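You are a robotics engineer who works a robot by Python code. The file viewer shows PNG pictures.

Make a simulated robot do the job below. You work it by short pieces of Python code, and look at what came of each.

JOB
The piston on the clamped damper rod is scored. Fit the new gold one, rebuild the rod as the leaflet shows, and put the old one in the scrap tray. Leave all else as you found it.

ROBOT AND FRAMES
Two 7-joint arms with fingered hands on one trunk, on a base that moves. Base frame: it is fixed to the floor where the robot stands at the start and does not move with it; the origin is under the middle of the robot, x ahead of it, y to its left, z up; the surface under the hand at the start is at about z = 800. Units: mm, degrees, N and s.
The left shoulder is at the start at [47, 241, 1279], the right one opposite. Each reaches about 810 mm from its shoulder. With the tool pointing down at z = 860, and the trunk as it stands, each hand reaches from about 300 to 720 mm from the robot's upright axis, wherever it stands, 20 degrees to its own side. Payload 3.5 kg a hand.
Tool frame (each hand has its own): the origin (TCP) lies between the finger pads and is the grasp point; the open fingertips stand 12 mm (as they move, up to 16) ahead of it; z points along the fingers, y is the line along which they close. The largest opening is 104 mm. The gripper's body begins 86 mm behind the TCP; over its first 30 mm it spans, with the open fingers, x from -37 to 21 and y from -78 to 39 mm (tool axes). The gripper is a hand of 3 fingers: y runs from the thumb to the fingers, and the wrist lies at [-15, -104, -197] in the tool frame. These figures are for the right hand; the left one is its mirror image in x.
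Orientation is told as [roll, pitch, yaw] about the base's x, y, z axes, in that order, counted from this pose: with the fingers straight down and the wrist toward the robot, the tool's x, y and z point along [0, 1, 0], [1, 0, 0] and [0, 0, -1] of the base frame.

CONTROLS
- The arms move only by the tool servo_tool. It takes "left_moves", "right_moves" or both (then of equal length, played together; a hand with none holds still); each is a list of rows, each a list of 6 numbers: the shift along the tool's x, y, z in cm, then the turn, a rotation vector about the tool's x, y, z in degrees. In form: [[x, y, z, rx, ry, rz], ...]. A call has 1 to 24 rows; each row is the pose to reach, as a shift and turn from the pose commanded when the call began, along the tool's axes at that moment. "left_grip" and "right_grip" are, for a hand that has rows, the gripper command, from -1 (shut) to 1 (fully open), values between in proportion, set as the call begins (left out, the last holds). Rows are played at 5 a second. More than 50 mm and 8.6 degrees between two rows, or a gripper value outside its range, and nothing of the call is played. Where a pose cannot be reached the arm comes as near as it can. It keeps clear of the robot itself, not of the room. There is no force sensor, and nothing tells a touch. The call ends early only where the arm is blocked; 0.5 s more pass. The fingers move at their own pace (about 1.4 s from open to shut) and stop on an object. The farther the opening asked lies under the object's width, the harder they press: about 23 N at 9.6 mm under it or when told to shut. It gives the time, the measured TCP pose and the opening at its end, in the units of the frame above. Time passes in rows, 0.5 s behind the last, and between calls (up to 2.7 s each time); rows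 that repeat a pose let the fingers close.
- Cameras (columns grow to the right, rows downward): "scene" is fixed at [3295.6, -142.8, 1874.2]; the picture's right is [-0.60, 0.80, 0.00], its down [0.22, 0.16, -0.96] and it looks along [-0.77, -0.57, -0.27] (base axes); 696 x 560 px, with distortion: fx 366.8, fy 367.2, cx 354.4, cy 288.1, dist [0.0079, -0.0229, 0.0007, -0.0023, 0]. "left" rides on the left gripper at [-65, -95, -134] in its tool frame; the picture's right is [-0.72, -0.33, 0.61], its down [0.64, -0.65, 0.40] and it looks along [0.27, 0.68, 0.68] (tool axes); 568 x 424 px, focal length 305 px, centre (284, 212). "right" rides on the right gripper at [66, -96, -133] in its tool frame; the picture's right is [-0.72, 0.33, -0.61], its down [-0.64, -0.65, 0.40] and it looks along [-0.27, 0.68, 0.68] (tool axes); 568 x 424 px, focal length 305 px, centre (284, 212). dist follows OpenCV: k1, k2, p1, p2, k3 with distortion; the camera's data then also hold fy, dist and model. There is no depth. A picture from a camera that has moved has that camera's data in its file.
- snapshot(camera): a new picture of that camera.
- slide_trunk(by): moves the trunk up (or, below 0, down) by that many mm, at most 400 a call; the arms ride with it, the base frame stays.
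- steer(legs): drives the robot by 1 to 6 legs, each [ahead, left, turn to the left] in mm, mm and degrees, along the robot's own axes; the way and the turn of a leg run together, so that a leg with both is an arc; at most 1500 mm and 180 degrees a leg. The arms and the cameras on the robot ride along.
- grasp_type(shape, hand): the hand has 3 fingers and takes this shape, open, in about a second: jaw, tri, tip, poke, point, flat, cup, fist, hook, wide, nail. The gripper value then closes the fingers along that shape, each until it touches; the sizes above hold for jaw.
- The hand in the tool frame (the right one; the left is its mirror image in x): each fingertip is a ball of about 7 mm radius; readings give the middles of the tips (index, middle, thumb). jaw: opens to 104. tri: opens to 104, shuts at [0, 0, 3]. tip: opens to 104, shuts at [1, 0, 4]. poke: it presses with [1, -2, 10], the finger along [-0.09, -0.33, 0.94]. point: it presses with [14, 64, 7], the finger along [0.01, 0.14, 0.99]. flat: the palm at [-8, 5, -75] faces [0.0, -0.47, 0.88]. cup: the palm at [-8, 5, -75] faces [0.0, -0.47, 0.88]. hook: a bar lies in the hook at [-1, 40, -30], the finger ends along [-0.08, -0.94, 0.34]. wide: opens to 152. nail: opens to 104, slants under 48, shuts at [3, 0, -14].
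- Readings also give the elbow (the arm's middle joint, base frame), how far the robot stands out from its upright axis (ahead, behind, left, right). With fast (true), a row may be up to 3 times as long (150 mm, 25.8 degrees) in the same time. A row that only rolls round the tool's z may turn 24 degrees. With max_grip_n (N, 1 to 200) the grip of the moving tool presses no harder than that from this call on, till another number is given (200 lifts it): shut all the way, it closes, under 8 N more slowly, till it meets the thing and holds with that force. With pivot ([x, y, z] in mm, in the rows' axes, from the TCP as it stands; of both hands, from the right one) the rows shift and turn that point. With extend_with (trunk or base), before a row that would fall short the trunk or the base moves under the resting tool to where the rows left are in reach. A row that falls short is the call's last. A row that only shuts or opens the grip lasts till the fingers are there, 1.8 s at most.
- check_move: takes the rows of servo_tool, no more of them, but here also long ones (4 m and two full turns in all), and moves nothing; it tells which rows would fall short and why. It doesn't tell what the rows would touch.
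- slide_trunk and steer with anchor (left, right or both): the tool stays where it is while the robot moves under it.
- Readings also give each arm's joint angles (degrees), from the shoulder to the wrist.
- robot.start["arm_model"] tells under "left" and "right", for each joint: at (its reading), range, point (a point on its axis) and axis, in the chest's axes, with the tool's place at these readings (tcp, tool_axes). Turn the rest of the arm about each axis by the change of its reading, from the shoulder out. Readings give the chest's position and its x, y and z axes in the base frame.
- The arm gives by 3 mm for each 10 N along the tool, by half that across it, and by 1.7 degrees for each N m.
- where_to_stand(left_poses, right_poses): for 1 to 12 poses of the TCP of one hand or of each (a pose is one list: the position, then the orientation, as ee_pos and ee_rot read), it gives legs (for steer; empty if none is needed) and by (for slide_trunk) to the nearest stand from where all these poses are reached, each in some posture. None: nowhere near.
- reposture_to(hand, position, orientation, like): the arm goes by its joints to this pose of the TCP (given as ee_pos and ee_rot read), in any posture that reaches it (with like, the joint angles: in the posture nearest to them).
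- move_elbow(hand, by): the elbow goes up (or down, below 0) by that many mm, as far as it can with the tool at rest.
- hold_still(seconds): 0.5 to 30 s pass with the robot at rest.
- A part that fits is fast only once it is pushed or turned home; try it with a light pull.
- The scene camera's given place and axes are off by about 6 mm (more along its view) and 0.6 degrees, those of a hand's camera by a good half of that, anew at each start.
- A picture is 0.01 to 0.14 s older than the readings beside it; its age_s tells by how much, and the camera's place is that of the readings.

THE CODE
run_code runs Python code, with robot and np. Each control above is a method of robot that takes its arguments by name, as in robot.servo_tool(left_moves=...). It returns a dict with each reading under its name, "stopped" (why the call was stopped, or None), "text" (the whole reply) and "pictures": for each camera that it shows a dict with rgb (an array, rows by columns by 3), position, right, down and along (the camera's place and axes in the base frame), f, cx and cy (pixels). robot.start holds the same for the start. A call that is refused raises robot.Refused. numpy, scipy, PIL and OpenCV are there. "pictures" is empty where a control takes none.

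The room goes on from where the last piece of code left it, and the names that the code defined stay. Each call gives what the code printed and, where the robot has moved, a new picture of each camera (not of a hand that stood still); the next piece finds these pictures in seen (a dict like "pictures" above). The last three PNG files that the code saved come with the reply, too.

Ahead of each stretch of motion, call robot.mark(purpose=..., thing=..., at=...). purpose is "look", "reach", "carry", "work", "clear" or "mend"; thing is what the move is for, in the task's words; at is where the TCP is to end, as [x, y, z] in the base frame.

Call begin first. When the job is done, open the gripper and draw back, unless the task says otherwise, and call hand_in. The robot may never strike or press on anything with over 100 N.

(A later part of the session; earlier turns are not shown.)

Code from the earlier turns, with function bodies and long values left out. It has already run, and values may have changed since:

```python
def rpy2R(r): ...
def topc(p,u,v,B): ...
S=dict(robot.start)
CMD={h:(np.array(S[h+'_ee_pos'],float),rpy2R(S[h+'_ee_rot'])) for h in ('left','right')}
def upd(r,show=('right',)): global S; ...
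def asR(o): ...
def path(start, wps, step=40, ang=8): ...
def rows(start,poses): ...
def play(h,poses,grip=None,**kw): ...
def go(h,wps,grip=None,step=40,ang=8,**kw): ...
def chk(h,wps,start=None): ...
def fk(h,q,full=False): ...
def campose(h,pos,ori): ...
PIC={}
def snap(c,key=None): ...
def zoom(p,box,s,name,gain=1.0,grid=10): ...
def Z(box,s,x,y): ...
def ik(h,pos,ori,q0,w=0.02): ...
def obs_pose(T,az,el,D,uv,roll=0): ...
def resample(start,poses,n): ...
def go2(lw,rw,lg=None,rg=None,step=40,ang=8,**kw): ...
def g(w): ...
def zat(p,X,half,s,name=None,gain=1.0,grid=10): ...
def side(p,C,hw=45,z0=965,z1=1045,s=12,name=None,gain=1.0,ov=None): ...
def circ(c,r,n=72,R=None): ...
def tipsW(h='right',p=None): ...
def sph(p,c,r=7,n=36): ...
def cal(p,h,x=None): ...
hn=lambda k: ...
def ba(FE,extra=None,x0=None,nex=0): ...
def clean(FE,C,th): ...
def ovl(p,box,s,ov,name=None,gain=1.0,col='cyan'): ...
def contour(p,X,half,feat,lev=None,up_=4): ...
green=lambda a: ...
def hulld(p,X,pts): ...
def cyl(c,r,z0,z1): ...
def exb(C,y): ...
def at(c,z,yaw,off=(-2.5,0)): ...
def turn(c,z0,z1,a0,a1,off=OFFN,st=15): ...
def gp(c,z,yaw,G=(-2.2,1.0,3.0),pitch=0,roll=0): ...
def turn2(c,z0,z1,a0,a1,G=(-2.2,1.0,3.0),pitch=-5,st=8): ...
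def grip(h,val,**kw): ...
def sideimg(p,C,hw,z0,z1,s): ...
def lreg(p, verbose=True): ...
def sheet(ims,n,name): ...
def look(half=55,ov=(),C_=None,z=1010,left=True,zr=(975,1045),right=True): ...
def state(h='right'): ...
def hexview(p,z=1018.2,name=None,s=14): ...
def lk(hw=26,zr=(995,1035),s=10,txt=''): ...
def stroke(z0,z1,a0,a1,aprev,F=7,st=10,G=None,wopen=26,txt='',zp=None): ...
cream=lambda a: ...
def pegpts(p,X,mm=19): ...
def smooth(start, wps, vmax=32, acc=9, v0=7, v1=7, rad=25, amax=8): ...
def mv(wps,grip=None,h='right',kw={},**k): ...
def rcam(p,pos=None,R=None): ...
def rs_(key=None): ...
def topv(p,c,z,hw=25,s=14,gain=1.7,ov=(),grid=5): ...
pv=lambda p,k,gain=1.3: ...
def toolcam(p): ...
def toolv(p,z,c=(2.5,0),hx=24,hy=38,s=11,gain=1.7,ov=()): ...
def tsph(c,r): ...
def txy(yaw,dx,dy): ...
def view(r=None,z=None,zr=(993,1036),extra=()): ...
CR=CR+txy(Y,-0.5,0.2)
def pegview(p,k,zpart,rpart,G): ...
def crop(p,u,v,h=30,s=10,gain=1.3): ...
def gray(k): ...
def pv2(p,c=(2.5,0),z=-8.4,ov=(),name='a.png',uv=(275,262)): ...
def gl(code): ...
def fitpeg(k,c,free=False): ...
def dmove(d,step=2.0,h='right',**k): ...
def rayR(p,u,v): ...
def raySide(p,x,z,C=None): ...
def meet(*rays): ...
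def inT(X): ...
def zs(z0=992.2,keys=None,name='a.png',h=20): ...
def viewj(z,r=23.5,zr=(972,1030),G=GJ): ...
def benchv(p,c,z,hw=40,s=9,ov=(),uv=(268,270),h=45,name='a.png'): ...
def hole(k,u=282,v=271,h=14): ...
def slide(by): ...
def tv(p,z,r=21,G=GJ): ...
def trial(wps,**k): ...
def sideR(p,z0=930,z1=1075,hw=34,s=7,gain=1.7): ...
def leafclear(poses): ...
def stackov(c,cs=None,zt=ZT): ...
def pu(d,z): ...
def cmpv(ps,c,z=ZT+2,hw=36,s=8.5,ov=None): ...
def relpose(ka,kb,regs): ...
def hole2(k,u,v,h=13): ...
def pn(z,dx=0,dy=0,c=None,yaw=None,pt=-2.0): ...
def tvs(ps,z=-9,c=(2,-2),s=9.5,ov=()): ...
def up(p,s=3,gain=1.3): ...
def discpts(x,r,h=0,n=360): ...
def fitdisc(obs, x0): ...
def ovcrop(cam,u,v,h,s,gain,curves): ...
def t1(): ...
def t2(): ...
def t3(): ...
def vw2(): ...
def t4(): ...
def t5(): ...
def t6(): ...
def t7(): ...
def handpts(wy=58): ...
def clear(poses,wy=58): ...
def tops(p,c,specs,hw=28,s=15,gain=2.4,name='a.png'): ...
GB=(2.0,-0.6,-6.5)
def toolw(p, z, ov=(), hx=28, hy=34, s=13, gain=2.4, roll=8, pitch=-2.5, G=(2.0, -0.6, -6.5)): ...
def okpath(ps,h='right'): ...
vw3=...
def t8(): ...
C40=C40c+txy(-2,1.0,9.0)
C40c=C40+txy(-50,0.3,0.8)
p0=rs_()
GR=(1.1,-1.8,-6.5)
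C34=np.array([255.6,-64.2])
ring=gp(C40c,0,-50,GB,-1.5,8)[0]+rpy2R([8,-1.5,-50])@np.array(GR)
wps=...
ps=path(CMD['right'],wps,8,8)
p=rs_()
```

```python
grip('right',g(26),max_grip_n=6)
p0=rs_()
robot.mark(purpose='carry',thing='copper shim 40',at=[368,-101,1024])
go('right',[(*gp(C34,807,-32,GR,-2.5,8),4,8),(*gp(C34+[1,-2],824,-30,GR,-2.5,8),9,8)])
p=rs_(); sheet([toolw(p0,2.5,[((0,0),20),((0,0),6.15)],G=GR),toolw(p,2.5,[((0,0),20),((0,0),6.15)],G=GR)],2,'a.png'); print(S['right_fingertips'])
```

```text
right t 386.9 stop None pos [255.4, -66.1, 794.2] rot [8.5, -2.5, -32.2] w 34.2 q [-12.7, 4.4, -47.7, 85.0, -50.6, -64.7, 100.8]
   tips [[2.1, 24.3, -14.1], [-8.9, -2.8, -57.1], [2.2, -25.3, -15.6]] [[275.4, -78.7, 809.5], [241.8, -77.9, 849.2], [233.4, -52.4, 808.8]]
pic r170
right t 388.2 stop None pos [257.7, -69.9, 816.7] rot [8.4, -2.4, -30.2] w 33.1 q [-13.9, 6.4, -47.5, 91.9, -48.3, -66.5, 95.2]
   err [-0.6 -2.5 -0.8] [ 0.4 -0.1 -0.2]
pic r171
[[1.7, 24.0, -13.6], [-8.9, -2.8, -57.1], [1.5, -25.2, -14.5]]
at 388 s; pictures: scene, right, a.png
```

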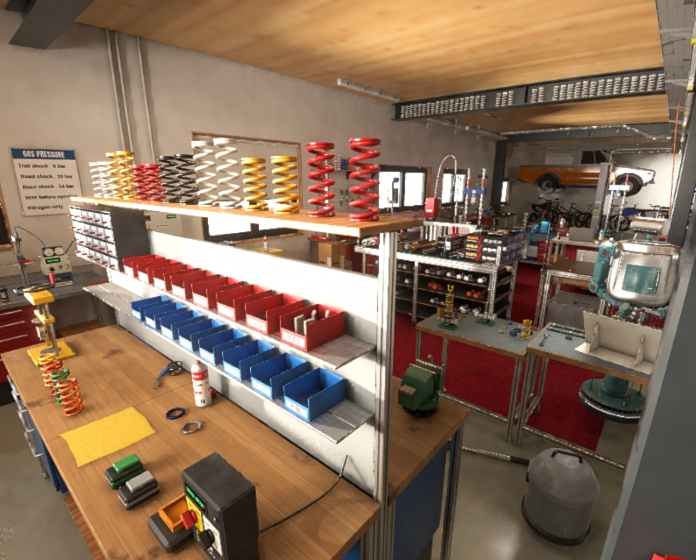

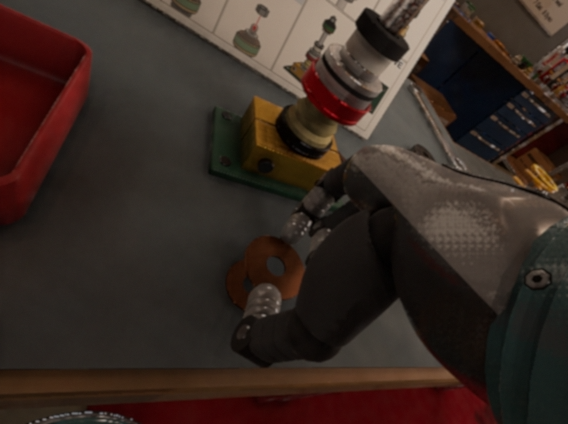

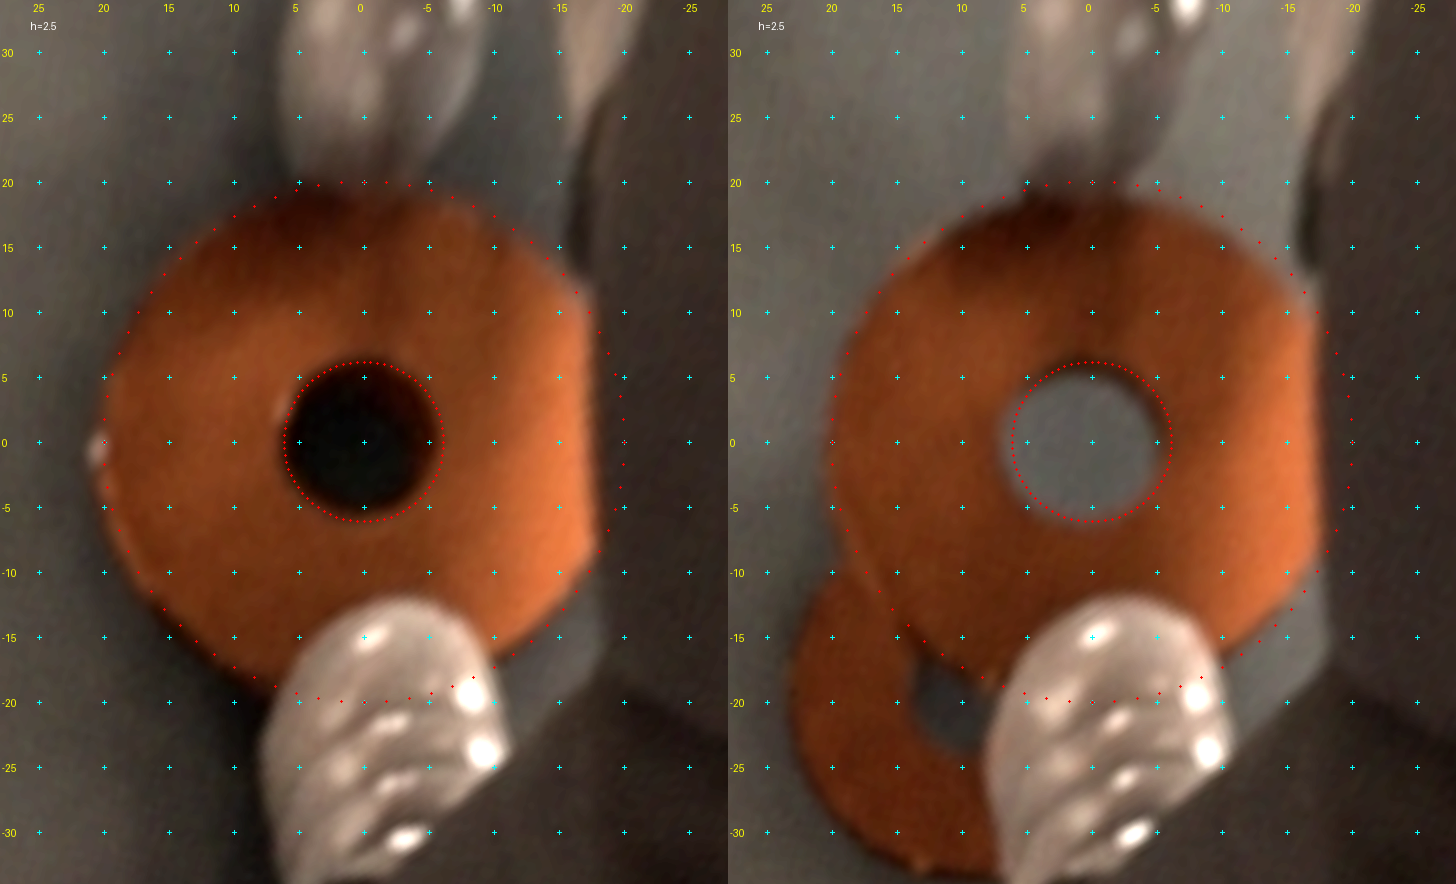

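```python
GP=(1.6,-1.8,-7.5)
wps=[gp((260,-105),900,-8,GP,-2.5,8),gp((270,-130),985,13,GP,-2.5,8),gp((305,-122),1046,22,GP,-2.5,8),gp(CR+[-3,-2],1044,24,GP,-2.5,8),gp(CR+[-0.7,-1.2],1032.5,24,GP,-2.5,8)]
ps=smooth(CMD['right'],wps,vmax=34,acc=9,v0=8,v1=4,rad=25)
if okpath(ps) and clear(ps)['rod']>5:
    play('right',ps)
    pr,pl=vw3()
```

```text
rows 13 max dq 10 ik err 0.0 [ 20.  39. -48. 126.  24. -68.  39.] every row is in reach | right fingertips at the last pose, as  {'rod': 17, 'jaws': 36, 'plate': 43, 'stripA': 98, 'stripB': 77, 'nut': 107, 'B1': 80}
right t 391.2 stop None pos [366.2, -102.2, 1024.6] rot [8.1, -2.6, 24.0] w 33.1 q [19.7, 39.1, -47.1, 126.6, 23.6, -68.3, 39.0]
   err [-2.1 -0.6 -0.3] [ 0.1 -0.1  0. ]
pic r172
   w 33.1
at 391 s; pictures: scene, right, w1.png
```

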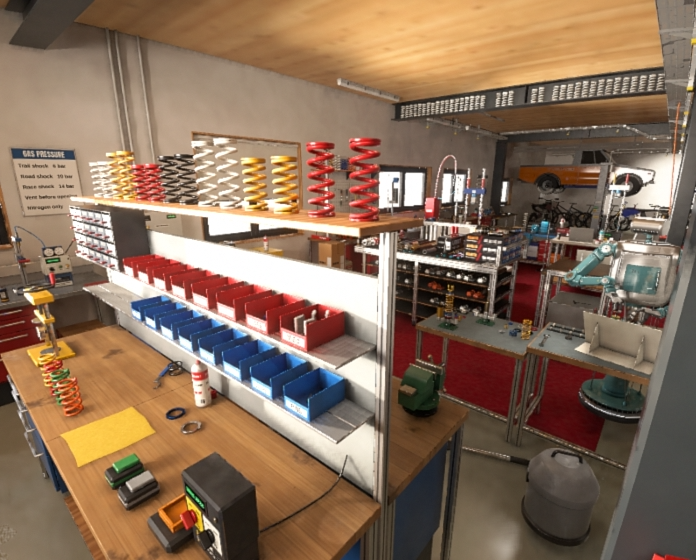

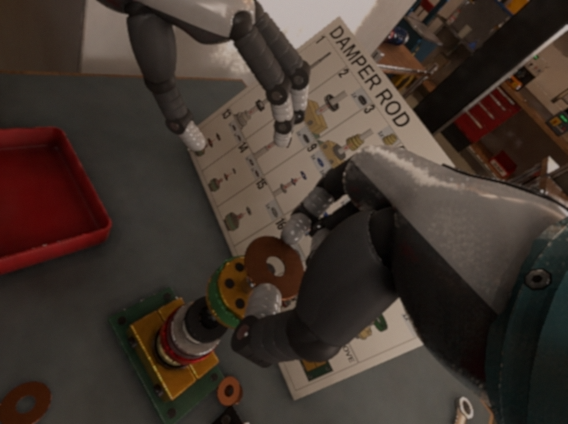

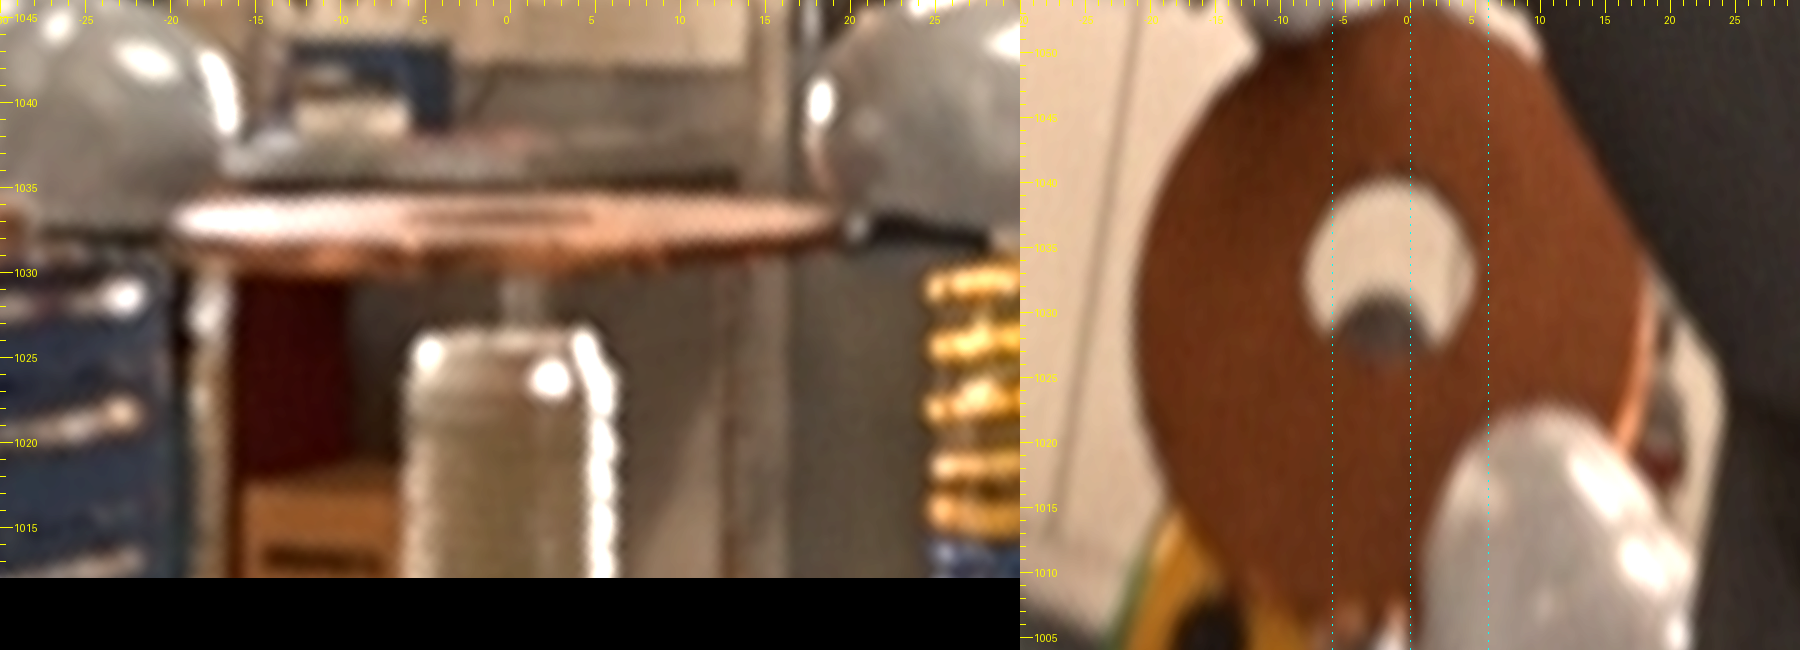

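```python
CT=CR+[-0.7,-1.2]+txy(24,0.6,-0.3)
go('right',[(*gp(CT,1027.0,24,GP,-2.5,9),2,8)])
pr,pl=vw3(zr=(1008,1042))
```

```text
right t 392.2 stop None pos [365.6, -102.7, 1018.0] rot [9.0, -2.4, 23.9] w 33.1 q [19.1, 39.3, -47.0, 125.6, 24.4, -66.7, 38.8]
   err [-2.2 -1.6 -1.4] [-0.   0.1 -0.1]
pic r173
   w 33.1
at 392 s; pictures: scene, right, w2.png
```

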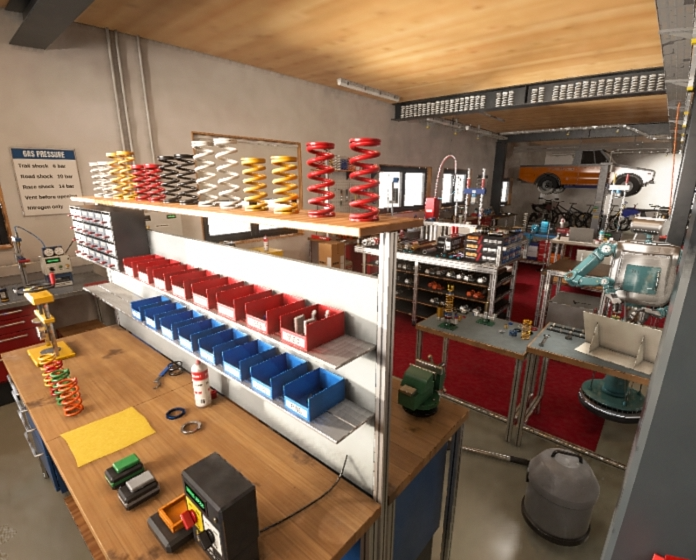

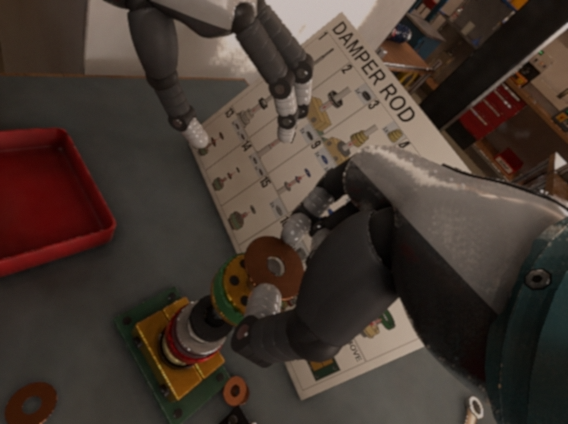

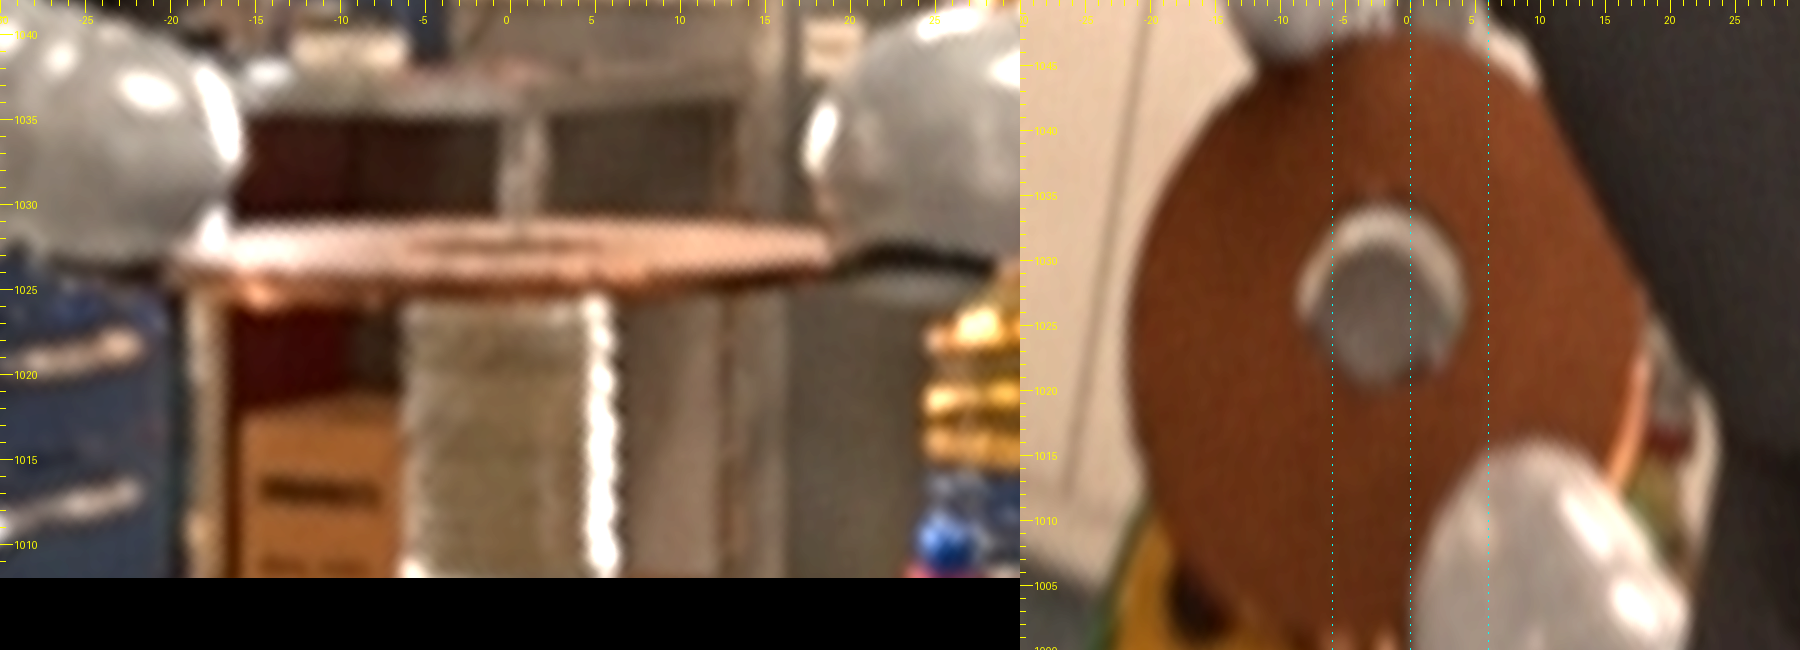

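```python
go('right',[(*gp(CT,1021.0,24,GP,-2.5,9),1.5,8)])
pr,pl=vw3(zr=(1002,1036))
```

```text
right t 393.4 stop None pos [366.8, -102.6, 1011.1] rot [9.0, -2.4, 23.9] w 33.4 q [18.5, 39.2, -47.3, 124.7, 23.7, -65.6, 38.6]
   err [-1.  -1.5 -2.3] [-0.   0.1 -0.1]
pic r174
   w 33.4
at 393 s; pictures: scene, right, w0.png
```

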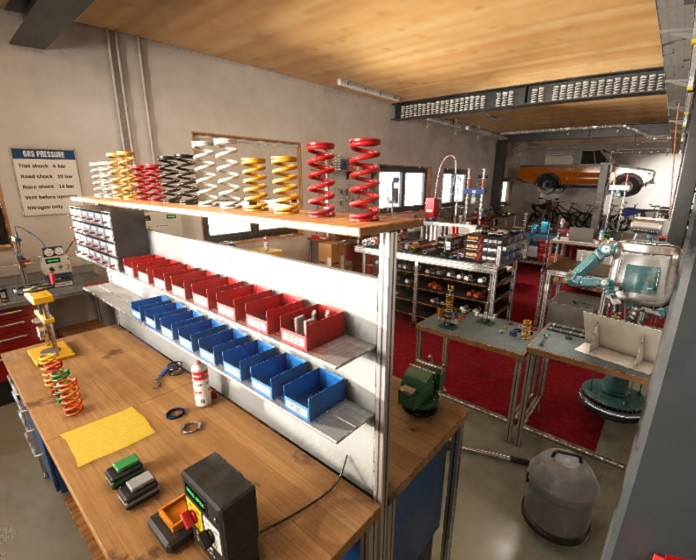

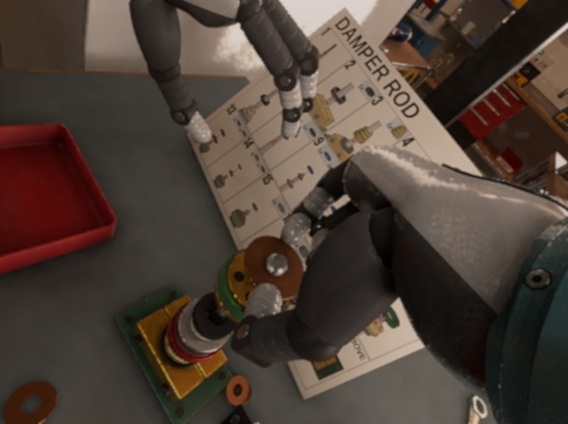

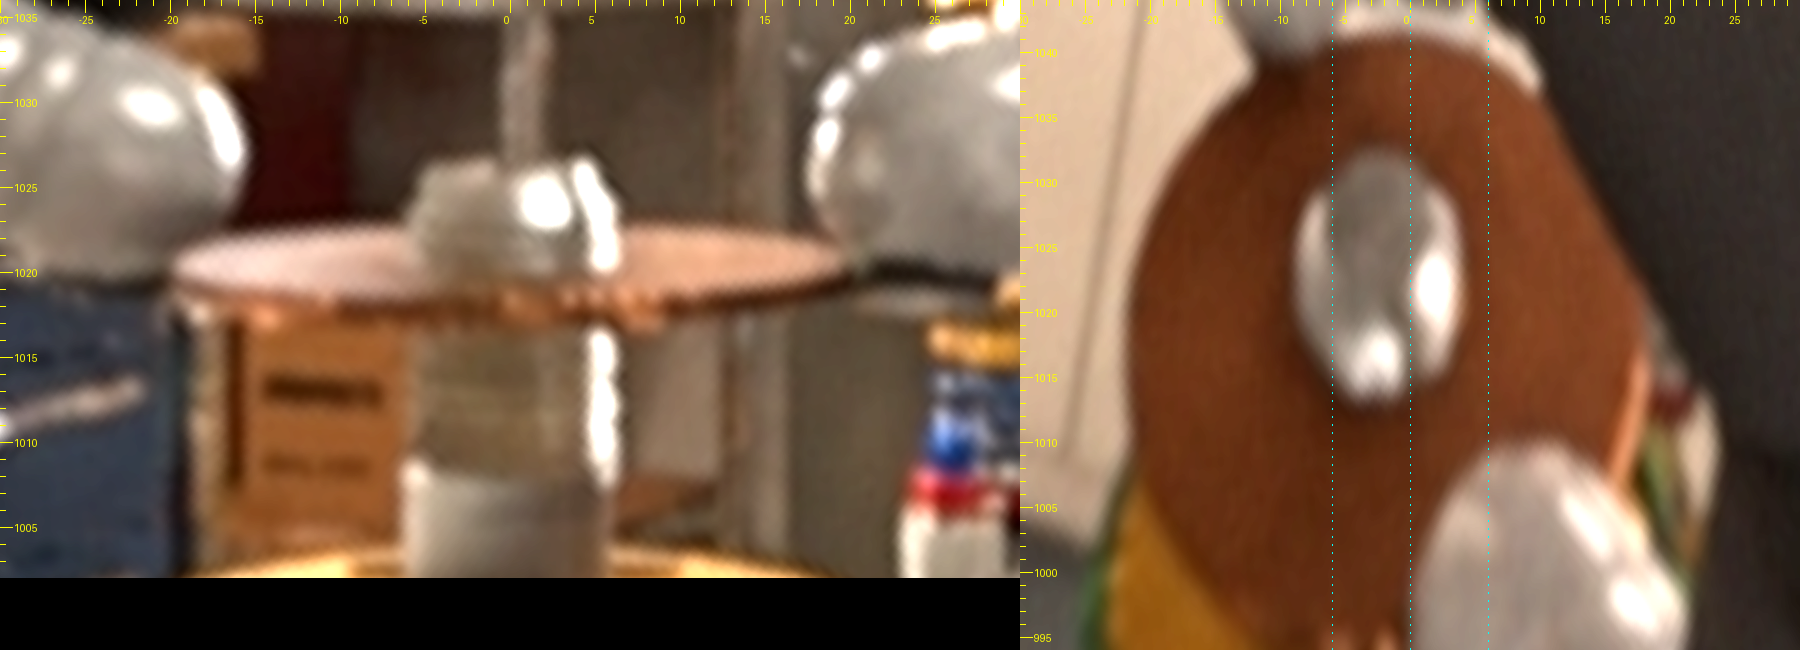

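```python
go('right',[(*gp(CT,1016.5,24,GP,-2.5,9),2.5,8)])
robot.mark(purpose='clear',thing='copper shim 40',at=[368,-101,1009])
grip('right',g(40),max_grip_n=6)
pr,pl=vw3(zr=(995,1029))
```

```text
right t 394.3 stop None pos [366.7, -101.2, 1008.4] rot [9.0, -2.4, 23.9] w 32.4 q [18.1, 39.0, -47.5, 124.1, 23.2, -65.0, 38.6]
   err [-1.1 -0.1 -0.5] [-0.   0.1 -0.1]
right t 395.6 stop None pos [366.7, -101.2, 1008.4] rot [9.0, -2.4, 23.9] w 40.7 q [18.1, 39.0, -47.5, 124.1, 23.2, -65.0, 38.5]
   tips [[1.4, 28.1, -13.2], [-8.5, -4.2, -47.6], [0.8, -28.6, -14.7]] [[392.1, -90.7, 1022.8], [367.5, -118.2, 1053.9], [340.6, -114.4, 1021.8]]
pic r175
   w 40.7
at 396 s; pictures: scene, right, w1.png
```

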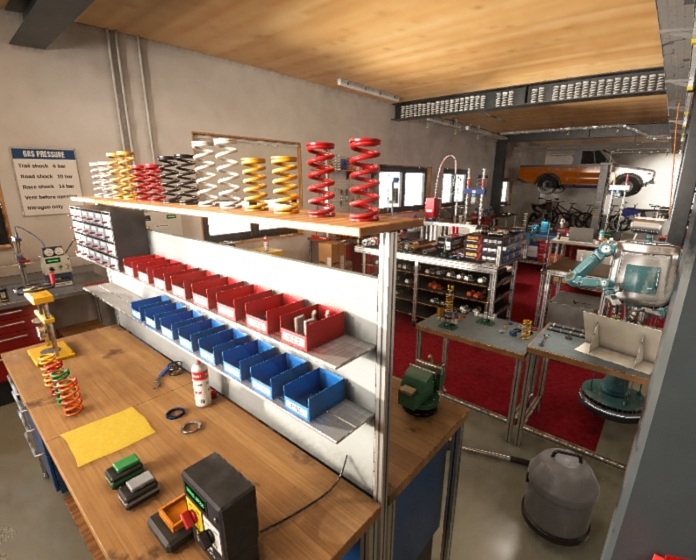

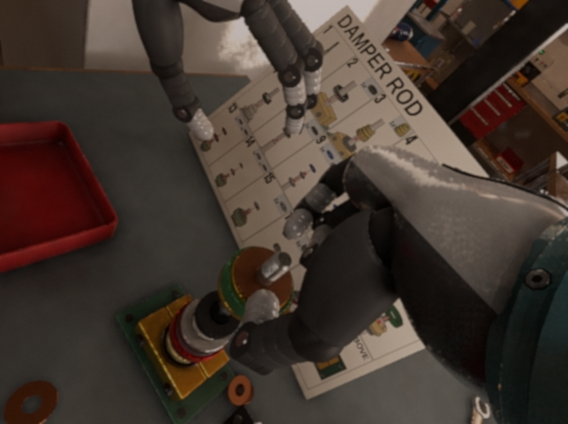

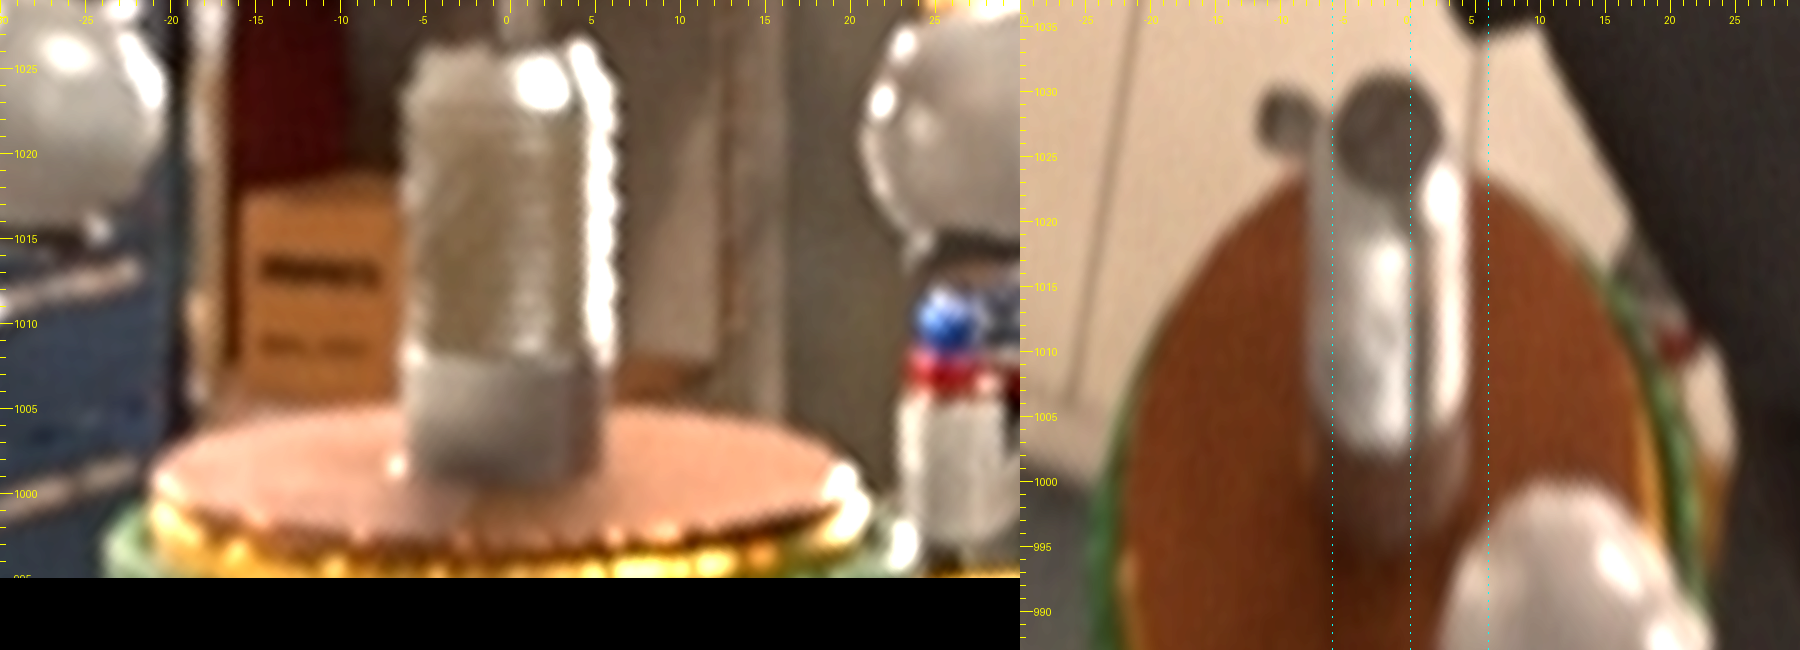

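```python
p=rcam(PIC['r175']); o,d=rayR(p,30.5,402.5); print(o+d*(802-o[2])/d[2])
C34=np.array([255.6,-64.2])
robot.mark(purpose='reach',thing='copper shim 34',at=[257,-64,798])
wps=[gp(CT,1046,24,GP,-2.5,9),gp((300,-105),1040,24,GP,-2.5,8),gp((260,-80),960,24,GR,-2,8),gp(C34,850,24,GR,-1.5,8),gp(C34,805,24,GR,-1.5,8)]
ps=smooth(CMD['right'],wps,vmax=40,acc=11,v0=8,v1=5,rad=22); print(np.round([q[0] for q in ps]))
if okpath(ps) and clear(ps[2:])['rod']>5:
    play('right',ps)
    p=rs_(); sheet([toolw(p,-2.0,[((0,0),17),((0,0),6.15)],G=GR,pitch=-1.5)],1,'a.png')
```

```text
[256.26032242 -63.16898033 802.        ]
[[ 368. -101. 1022.]
 [ 354. -102. 1037.]
 [ 320. -104. 1034.]
 [ 291.  -98. 1010.]
 [ 274.  -87.  976.]
 [ 262.  -78.  940.]
 [ 260.  -72.  901.]
 [ 258.  -66.  862.]
 [ 258.  -64.  830.]
 [ 257.  -64.  809.]
 [ 257.  -64.  798.]]
rows 11 max dq 9 ik err 0.0 [ -2.  27. -57.  94. -12. -36.  50.] every row is in reach | right fingertips at the last pose, as  {'rod': 9, 'jaws': 20, 'plate': 24, 'stripA': 124, 'stripB': 88, 'nut': 132, 'B1': 96}
right t 398.2 stop None pos [257.6, -63.7, 799.1] rot [8.0, -1.7, 24.2] w 41.0 q [-1.3, 26.9, -57.9, 94.0, -12.8, -35.3, 51.3]
   err [ 0.1 -0.1  0.6] [ 0.1 -0.2  0.2]
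pic r176
at 398 s; pictures: scene, right, a.png
```

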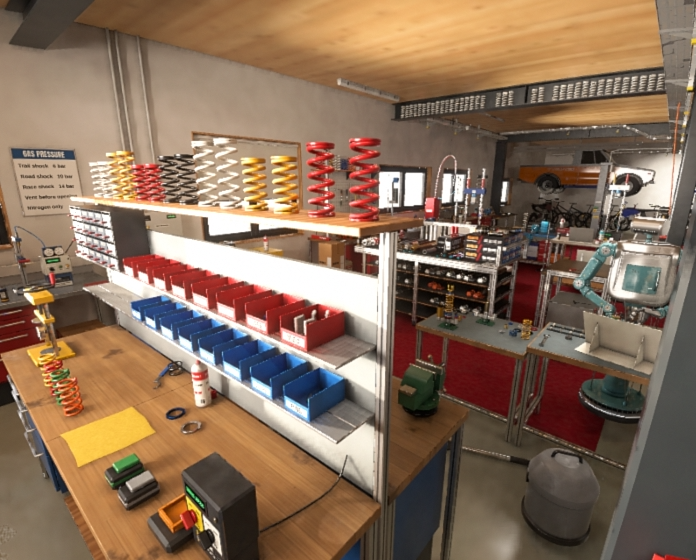

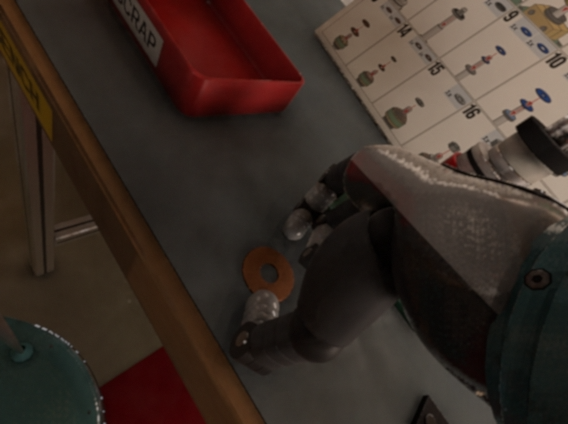

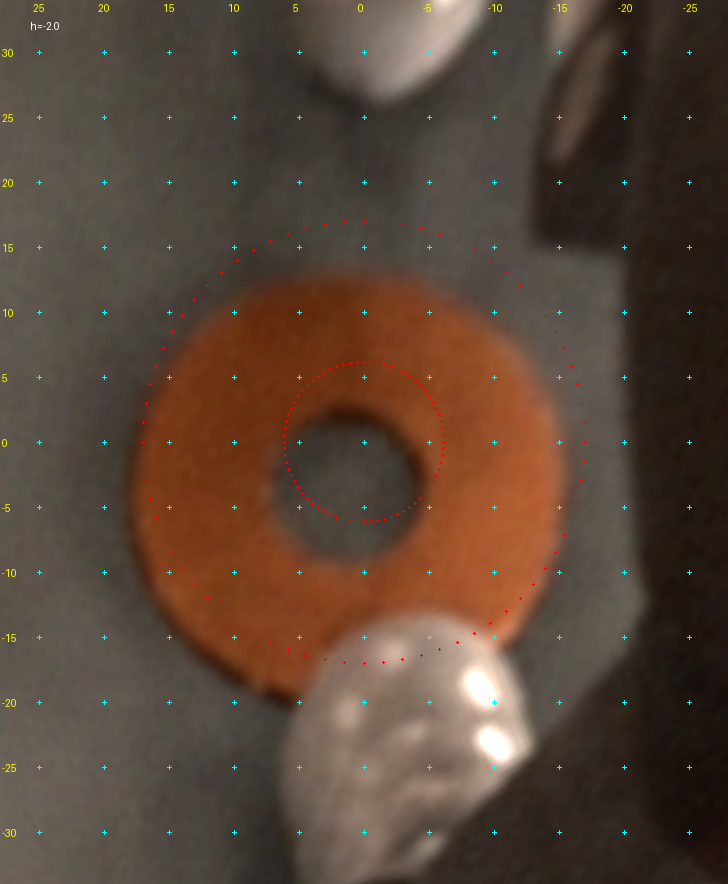

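```python
C34c=C34+txy(24,0.9,-2.5)
go('right',[(*gp(C34c,803,24,GR,-1.5,8),3,8),(*gp(C34c,799.5,24,GR,-1.5,8),2,8)])
p0=rs_(); sheet([toolw(p0,1.3,[((0,0),17),((0,0),6.15)],G=GR,pitch=-1.5)],1,'a.png')
```

```text
right t 399.2 stop None pos [253.7, -65.7, 793.9] rot [8.1, -1.6, 24.2] w 41.0 q [-1.9, 26.6, -57.6, 93.1, -13.5, -34.4, 51.5]
   err [-1.1 -1.9  0.9] [ 0.1 -0.1  0.2]
pic r177
at 399 s; pictures: scene, right, a.png
```

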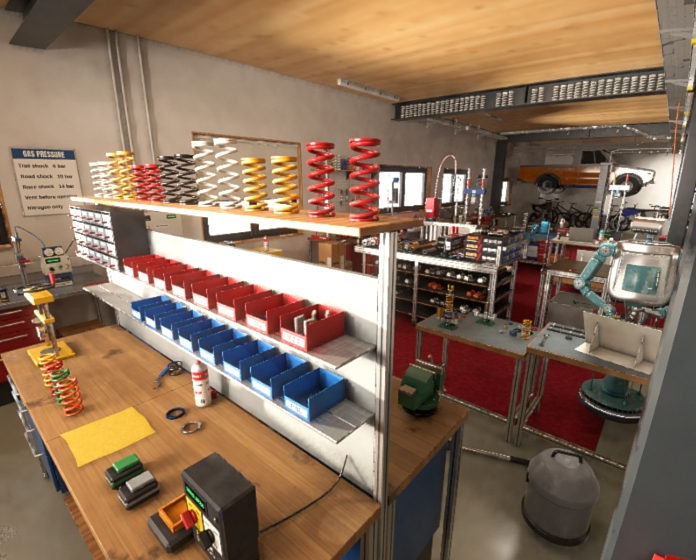

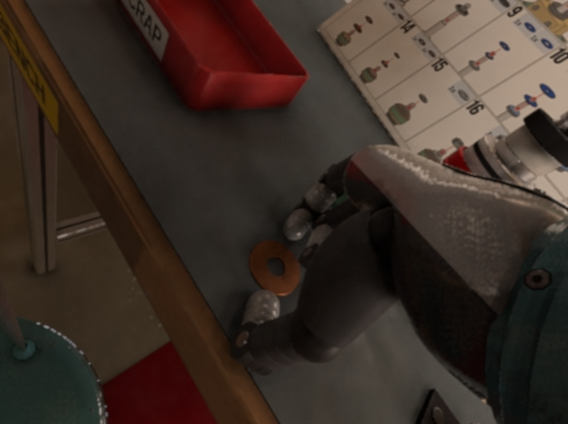

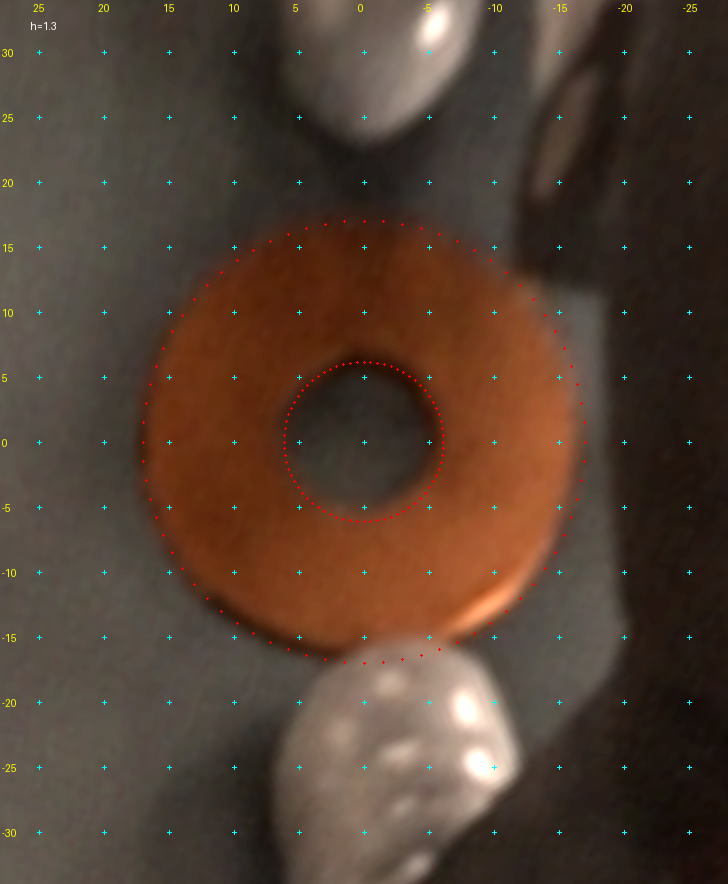

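```python
def ringpos(p,R,h,G,roll=8,pitch=-1.5):
    # fit centre of a copper ring (outer silhouette on the sides + hole) in the levelled nail frame
    q=rcam(p,np.zeros(3)-rpy2R([roll,pitch,0])@np.array(G),rpy2R([roll,pitch,0])); return q
x=relpose('r176','r177',[((110,310,10,125),815),((320,520,5,130),'leaf'),((10,70,20,140),790)])
# descent from the ring's own shift in the picture
def holec(k,u,v):
    a=PIC[k]['rgb'].astype('f4'); m=(a[...,0]-a[...,2])/(a.sum(2)+1); sub=m[v-16:v+16,u-16:u+16]
    yy,xx=np.mgrid[v-16:v+16,u-16:u+16]; w=np.clip((np.percentile(sub,70)*0.8-sub),0,None)*(np.hypot(xx-u,yy-v)<14); return (w*xx).sum()/w.sum(),(w*yy).sum()/w.sum()
print(holec('r176',269,273),holec('r177',275,267))
```

```text
r176 r177 61 true-cmd [-0.7   0.64  0.43 -0.04 -0.12 -0.29] 0.12
(np.float64(268.2402733407563), np.float64(273.10198932405865)) (np.float64(274.8020472906912), np.float64(266.59304691049357))
at 399 s; pictures: none, as the robot has not moved
```

```python
go('right',[(*gp(C34c,797.6,24,GR,-1.5,8),2,8)])
p0=rs_()
x=relpose('r177','r178',[((110,310,10,125),815),((320,520,5,130),'leaf'),((10,70,20,140),790)])
print(holec('r177',275,267),holec('r178',275,267))
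if x[2]>0.7:
    grip('right',g(22),max_grip_n=4)
p=rs_(); sheet([toolw(q,1.3,[((0,0),17),((0,0),6.15)],G=GR,pitch=-1.5) for q in (p0,p)],2,'a.png')
```

```text
right t 399.7 stop None pos [253.5, -65.7, 793.4] rot [7.9, -1.4, 24.2] w 41.0 q [-1.7, 26.5, -57.7, 93.0, -13.2, -34.5, 51.4]
   err [-1.3 -1.9  2.3] [-0.1  0.1  0.2]
pic r178
r177 r178 66 true-cmd [-0.25 -0.03  1.36 -0.02  0.14  0.06] 0.14
(np.float64(274.8020472906912), np.float64(266.59304691049357)) (np.float64(275.6102578049778), np.float64(266.0720792256366))
right t 401.2 stop None pos [253.3, -66.2, 793.4] rot [8.0, -1.4, 24.1] w 29.5 q [-1.8, 26.4, -57.6, 92.9, -13.3, -34.5, 51.4]
   tips [[2.2, 19.7, -14.4], [-9.2, -4.0, -53.3], [2.4, -24.3, -15.8]] [[270.9, -58.1, 808.4], [255.3, -83.4, 844.8], [230.7, -76.1, 808.8]]
pic r179
at 401 s; pictures: scene, right, a.png
```

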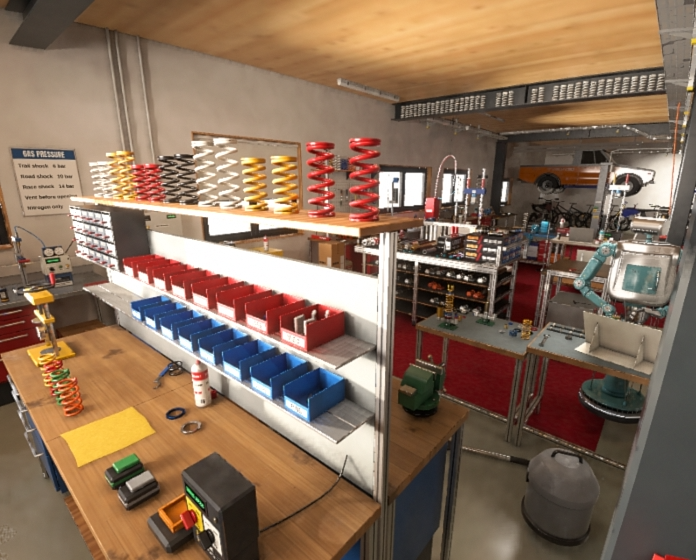

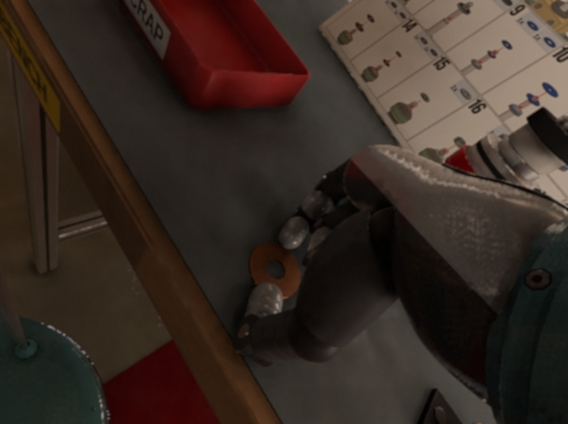

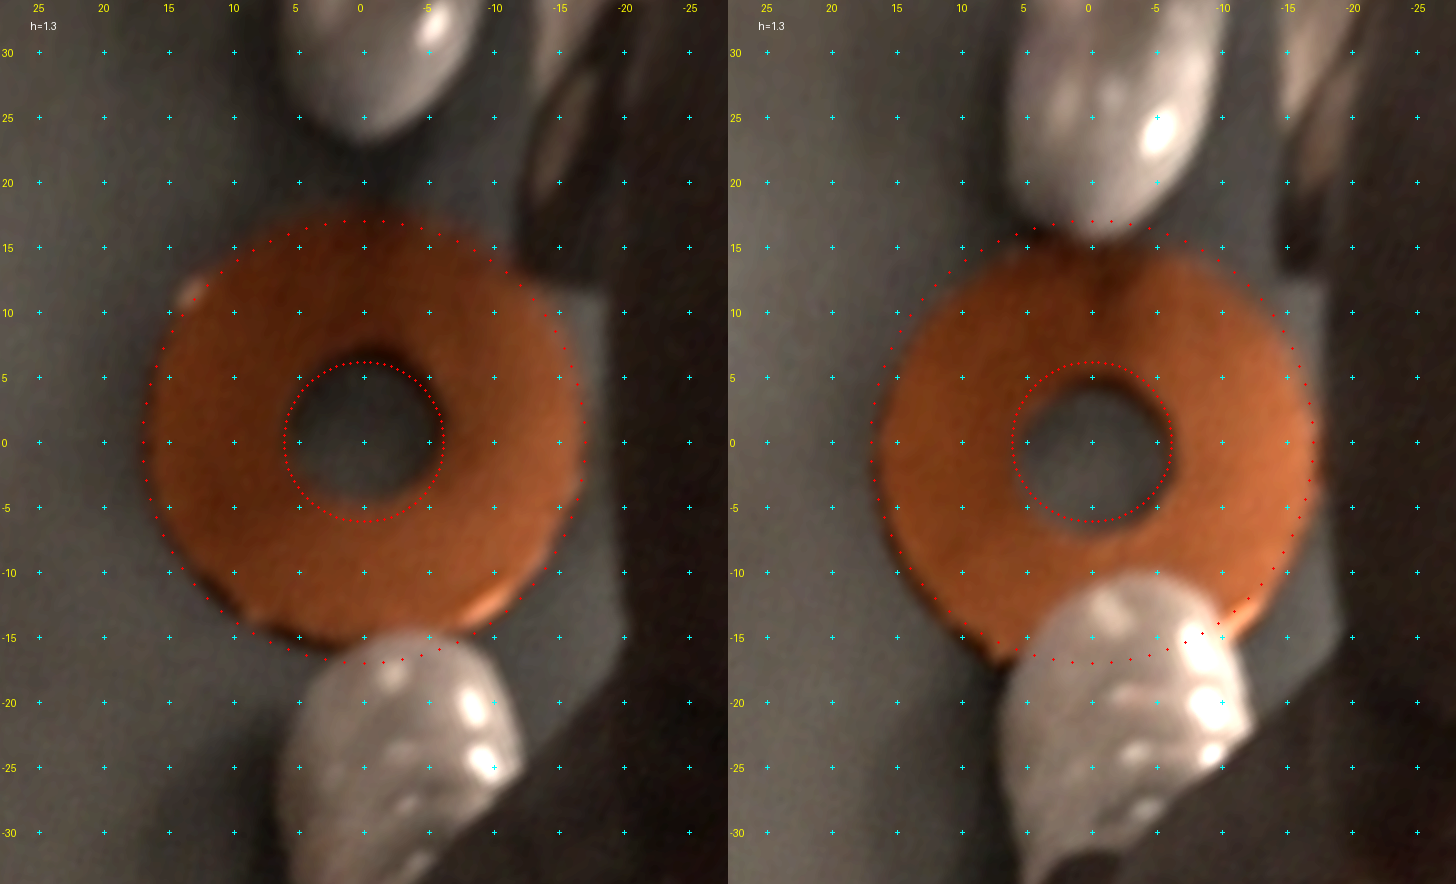

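```python
robot.mark(purpose='carry',thing='copper shim 34',at=[368,-101,1024])
go('right',[(*gp(C34c,804,24,GR,-1.5,8),4,8),(*gp(C34c+[0,-1],826,24,GR,-2.5,8),8,8)])
p=rs_(); sheet([toolw(p,1.0,[((-0.3,-1),17),((-0.3,-1),6.15)],G=GR,pitch=-2.5),crop(p,272,265,h=45,s=9,gain=2.2)],2,'a.png')
```

```text
right t 402.6 stop None pos [252.7, -68.3, 818.4] rot [8.0, -2.6, 24.1] w 28.6 q [-2.9, 29.1, -57.0, 99.7, -12.7, -37.6, 50.8]
   err [-2.2 -3.6 -1.1] [ 0.  -0.1  0.1]
pic r180
at 403 s; pictures: scene, right, a.png
```

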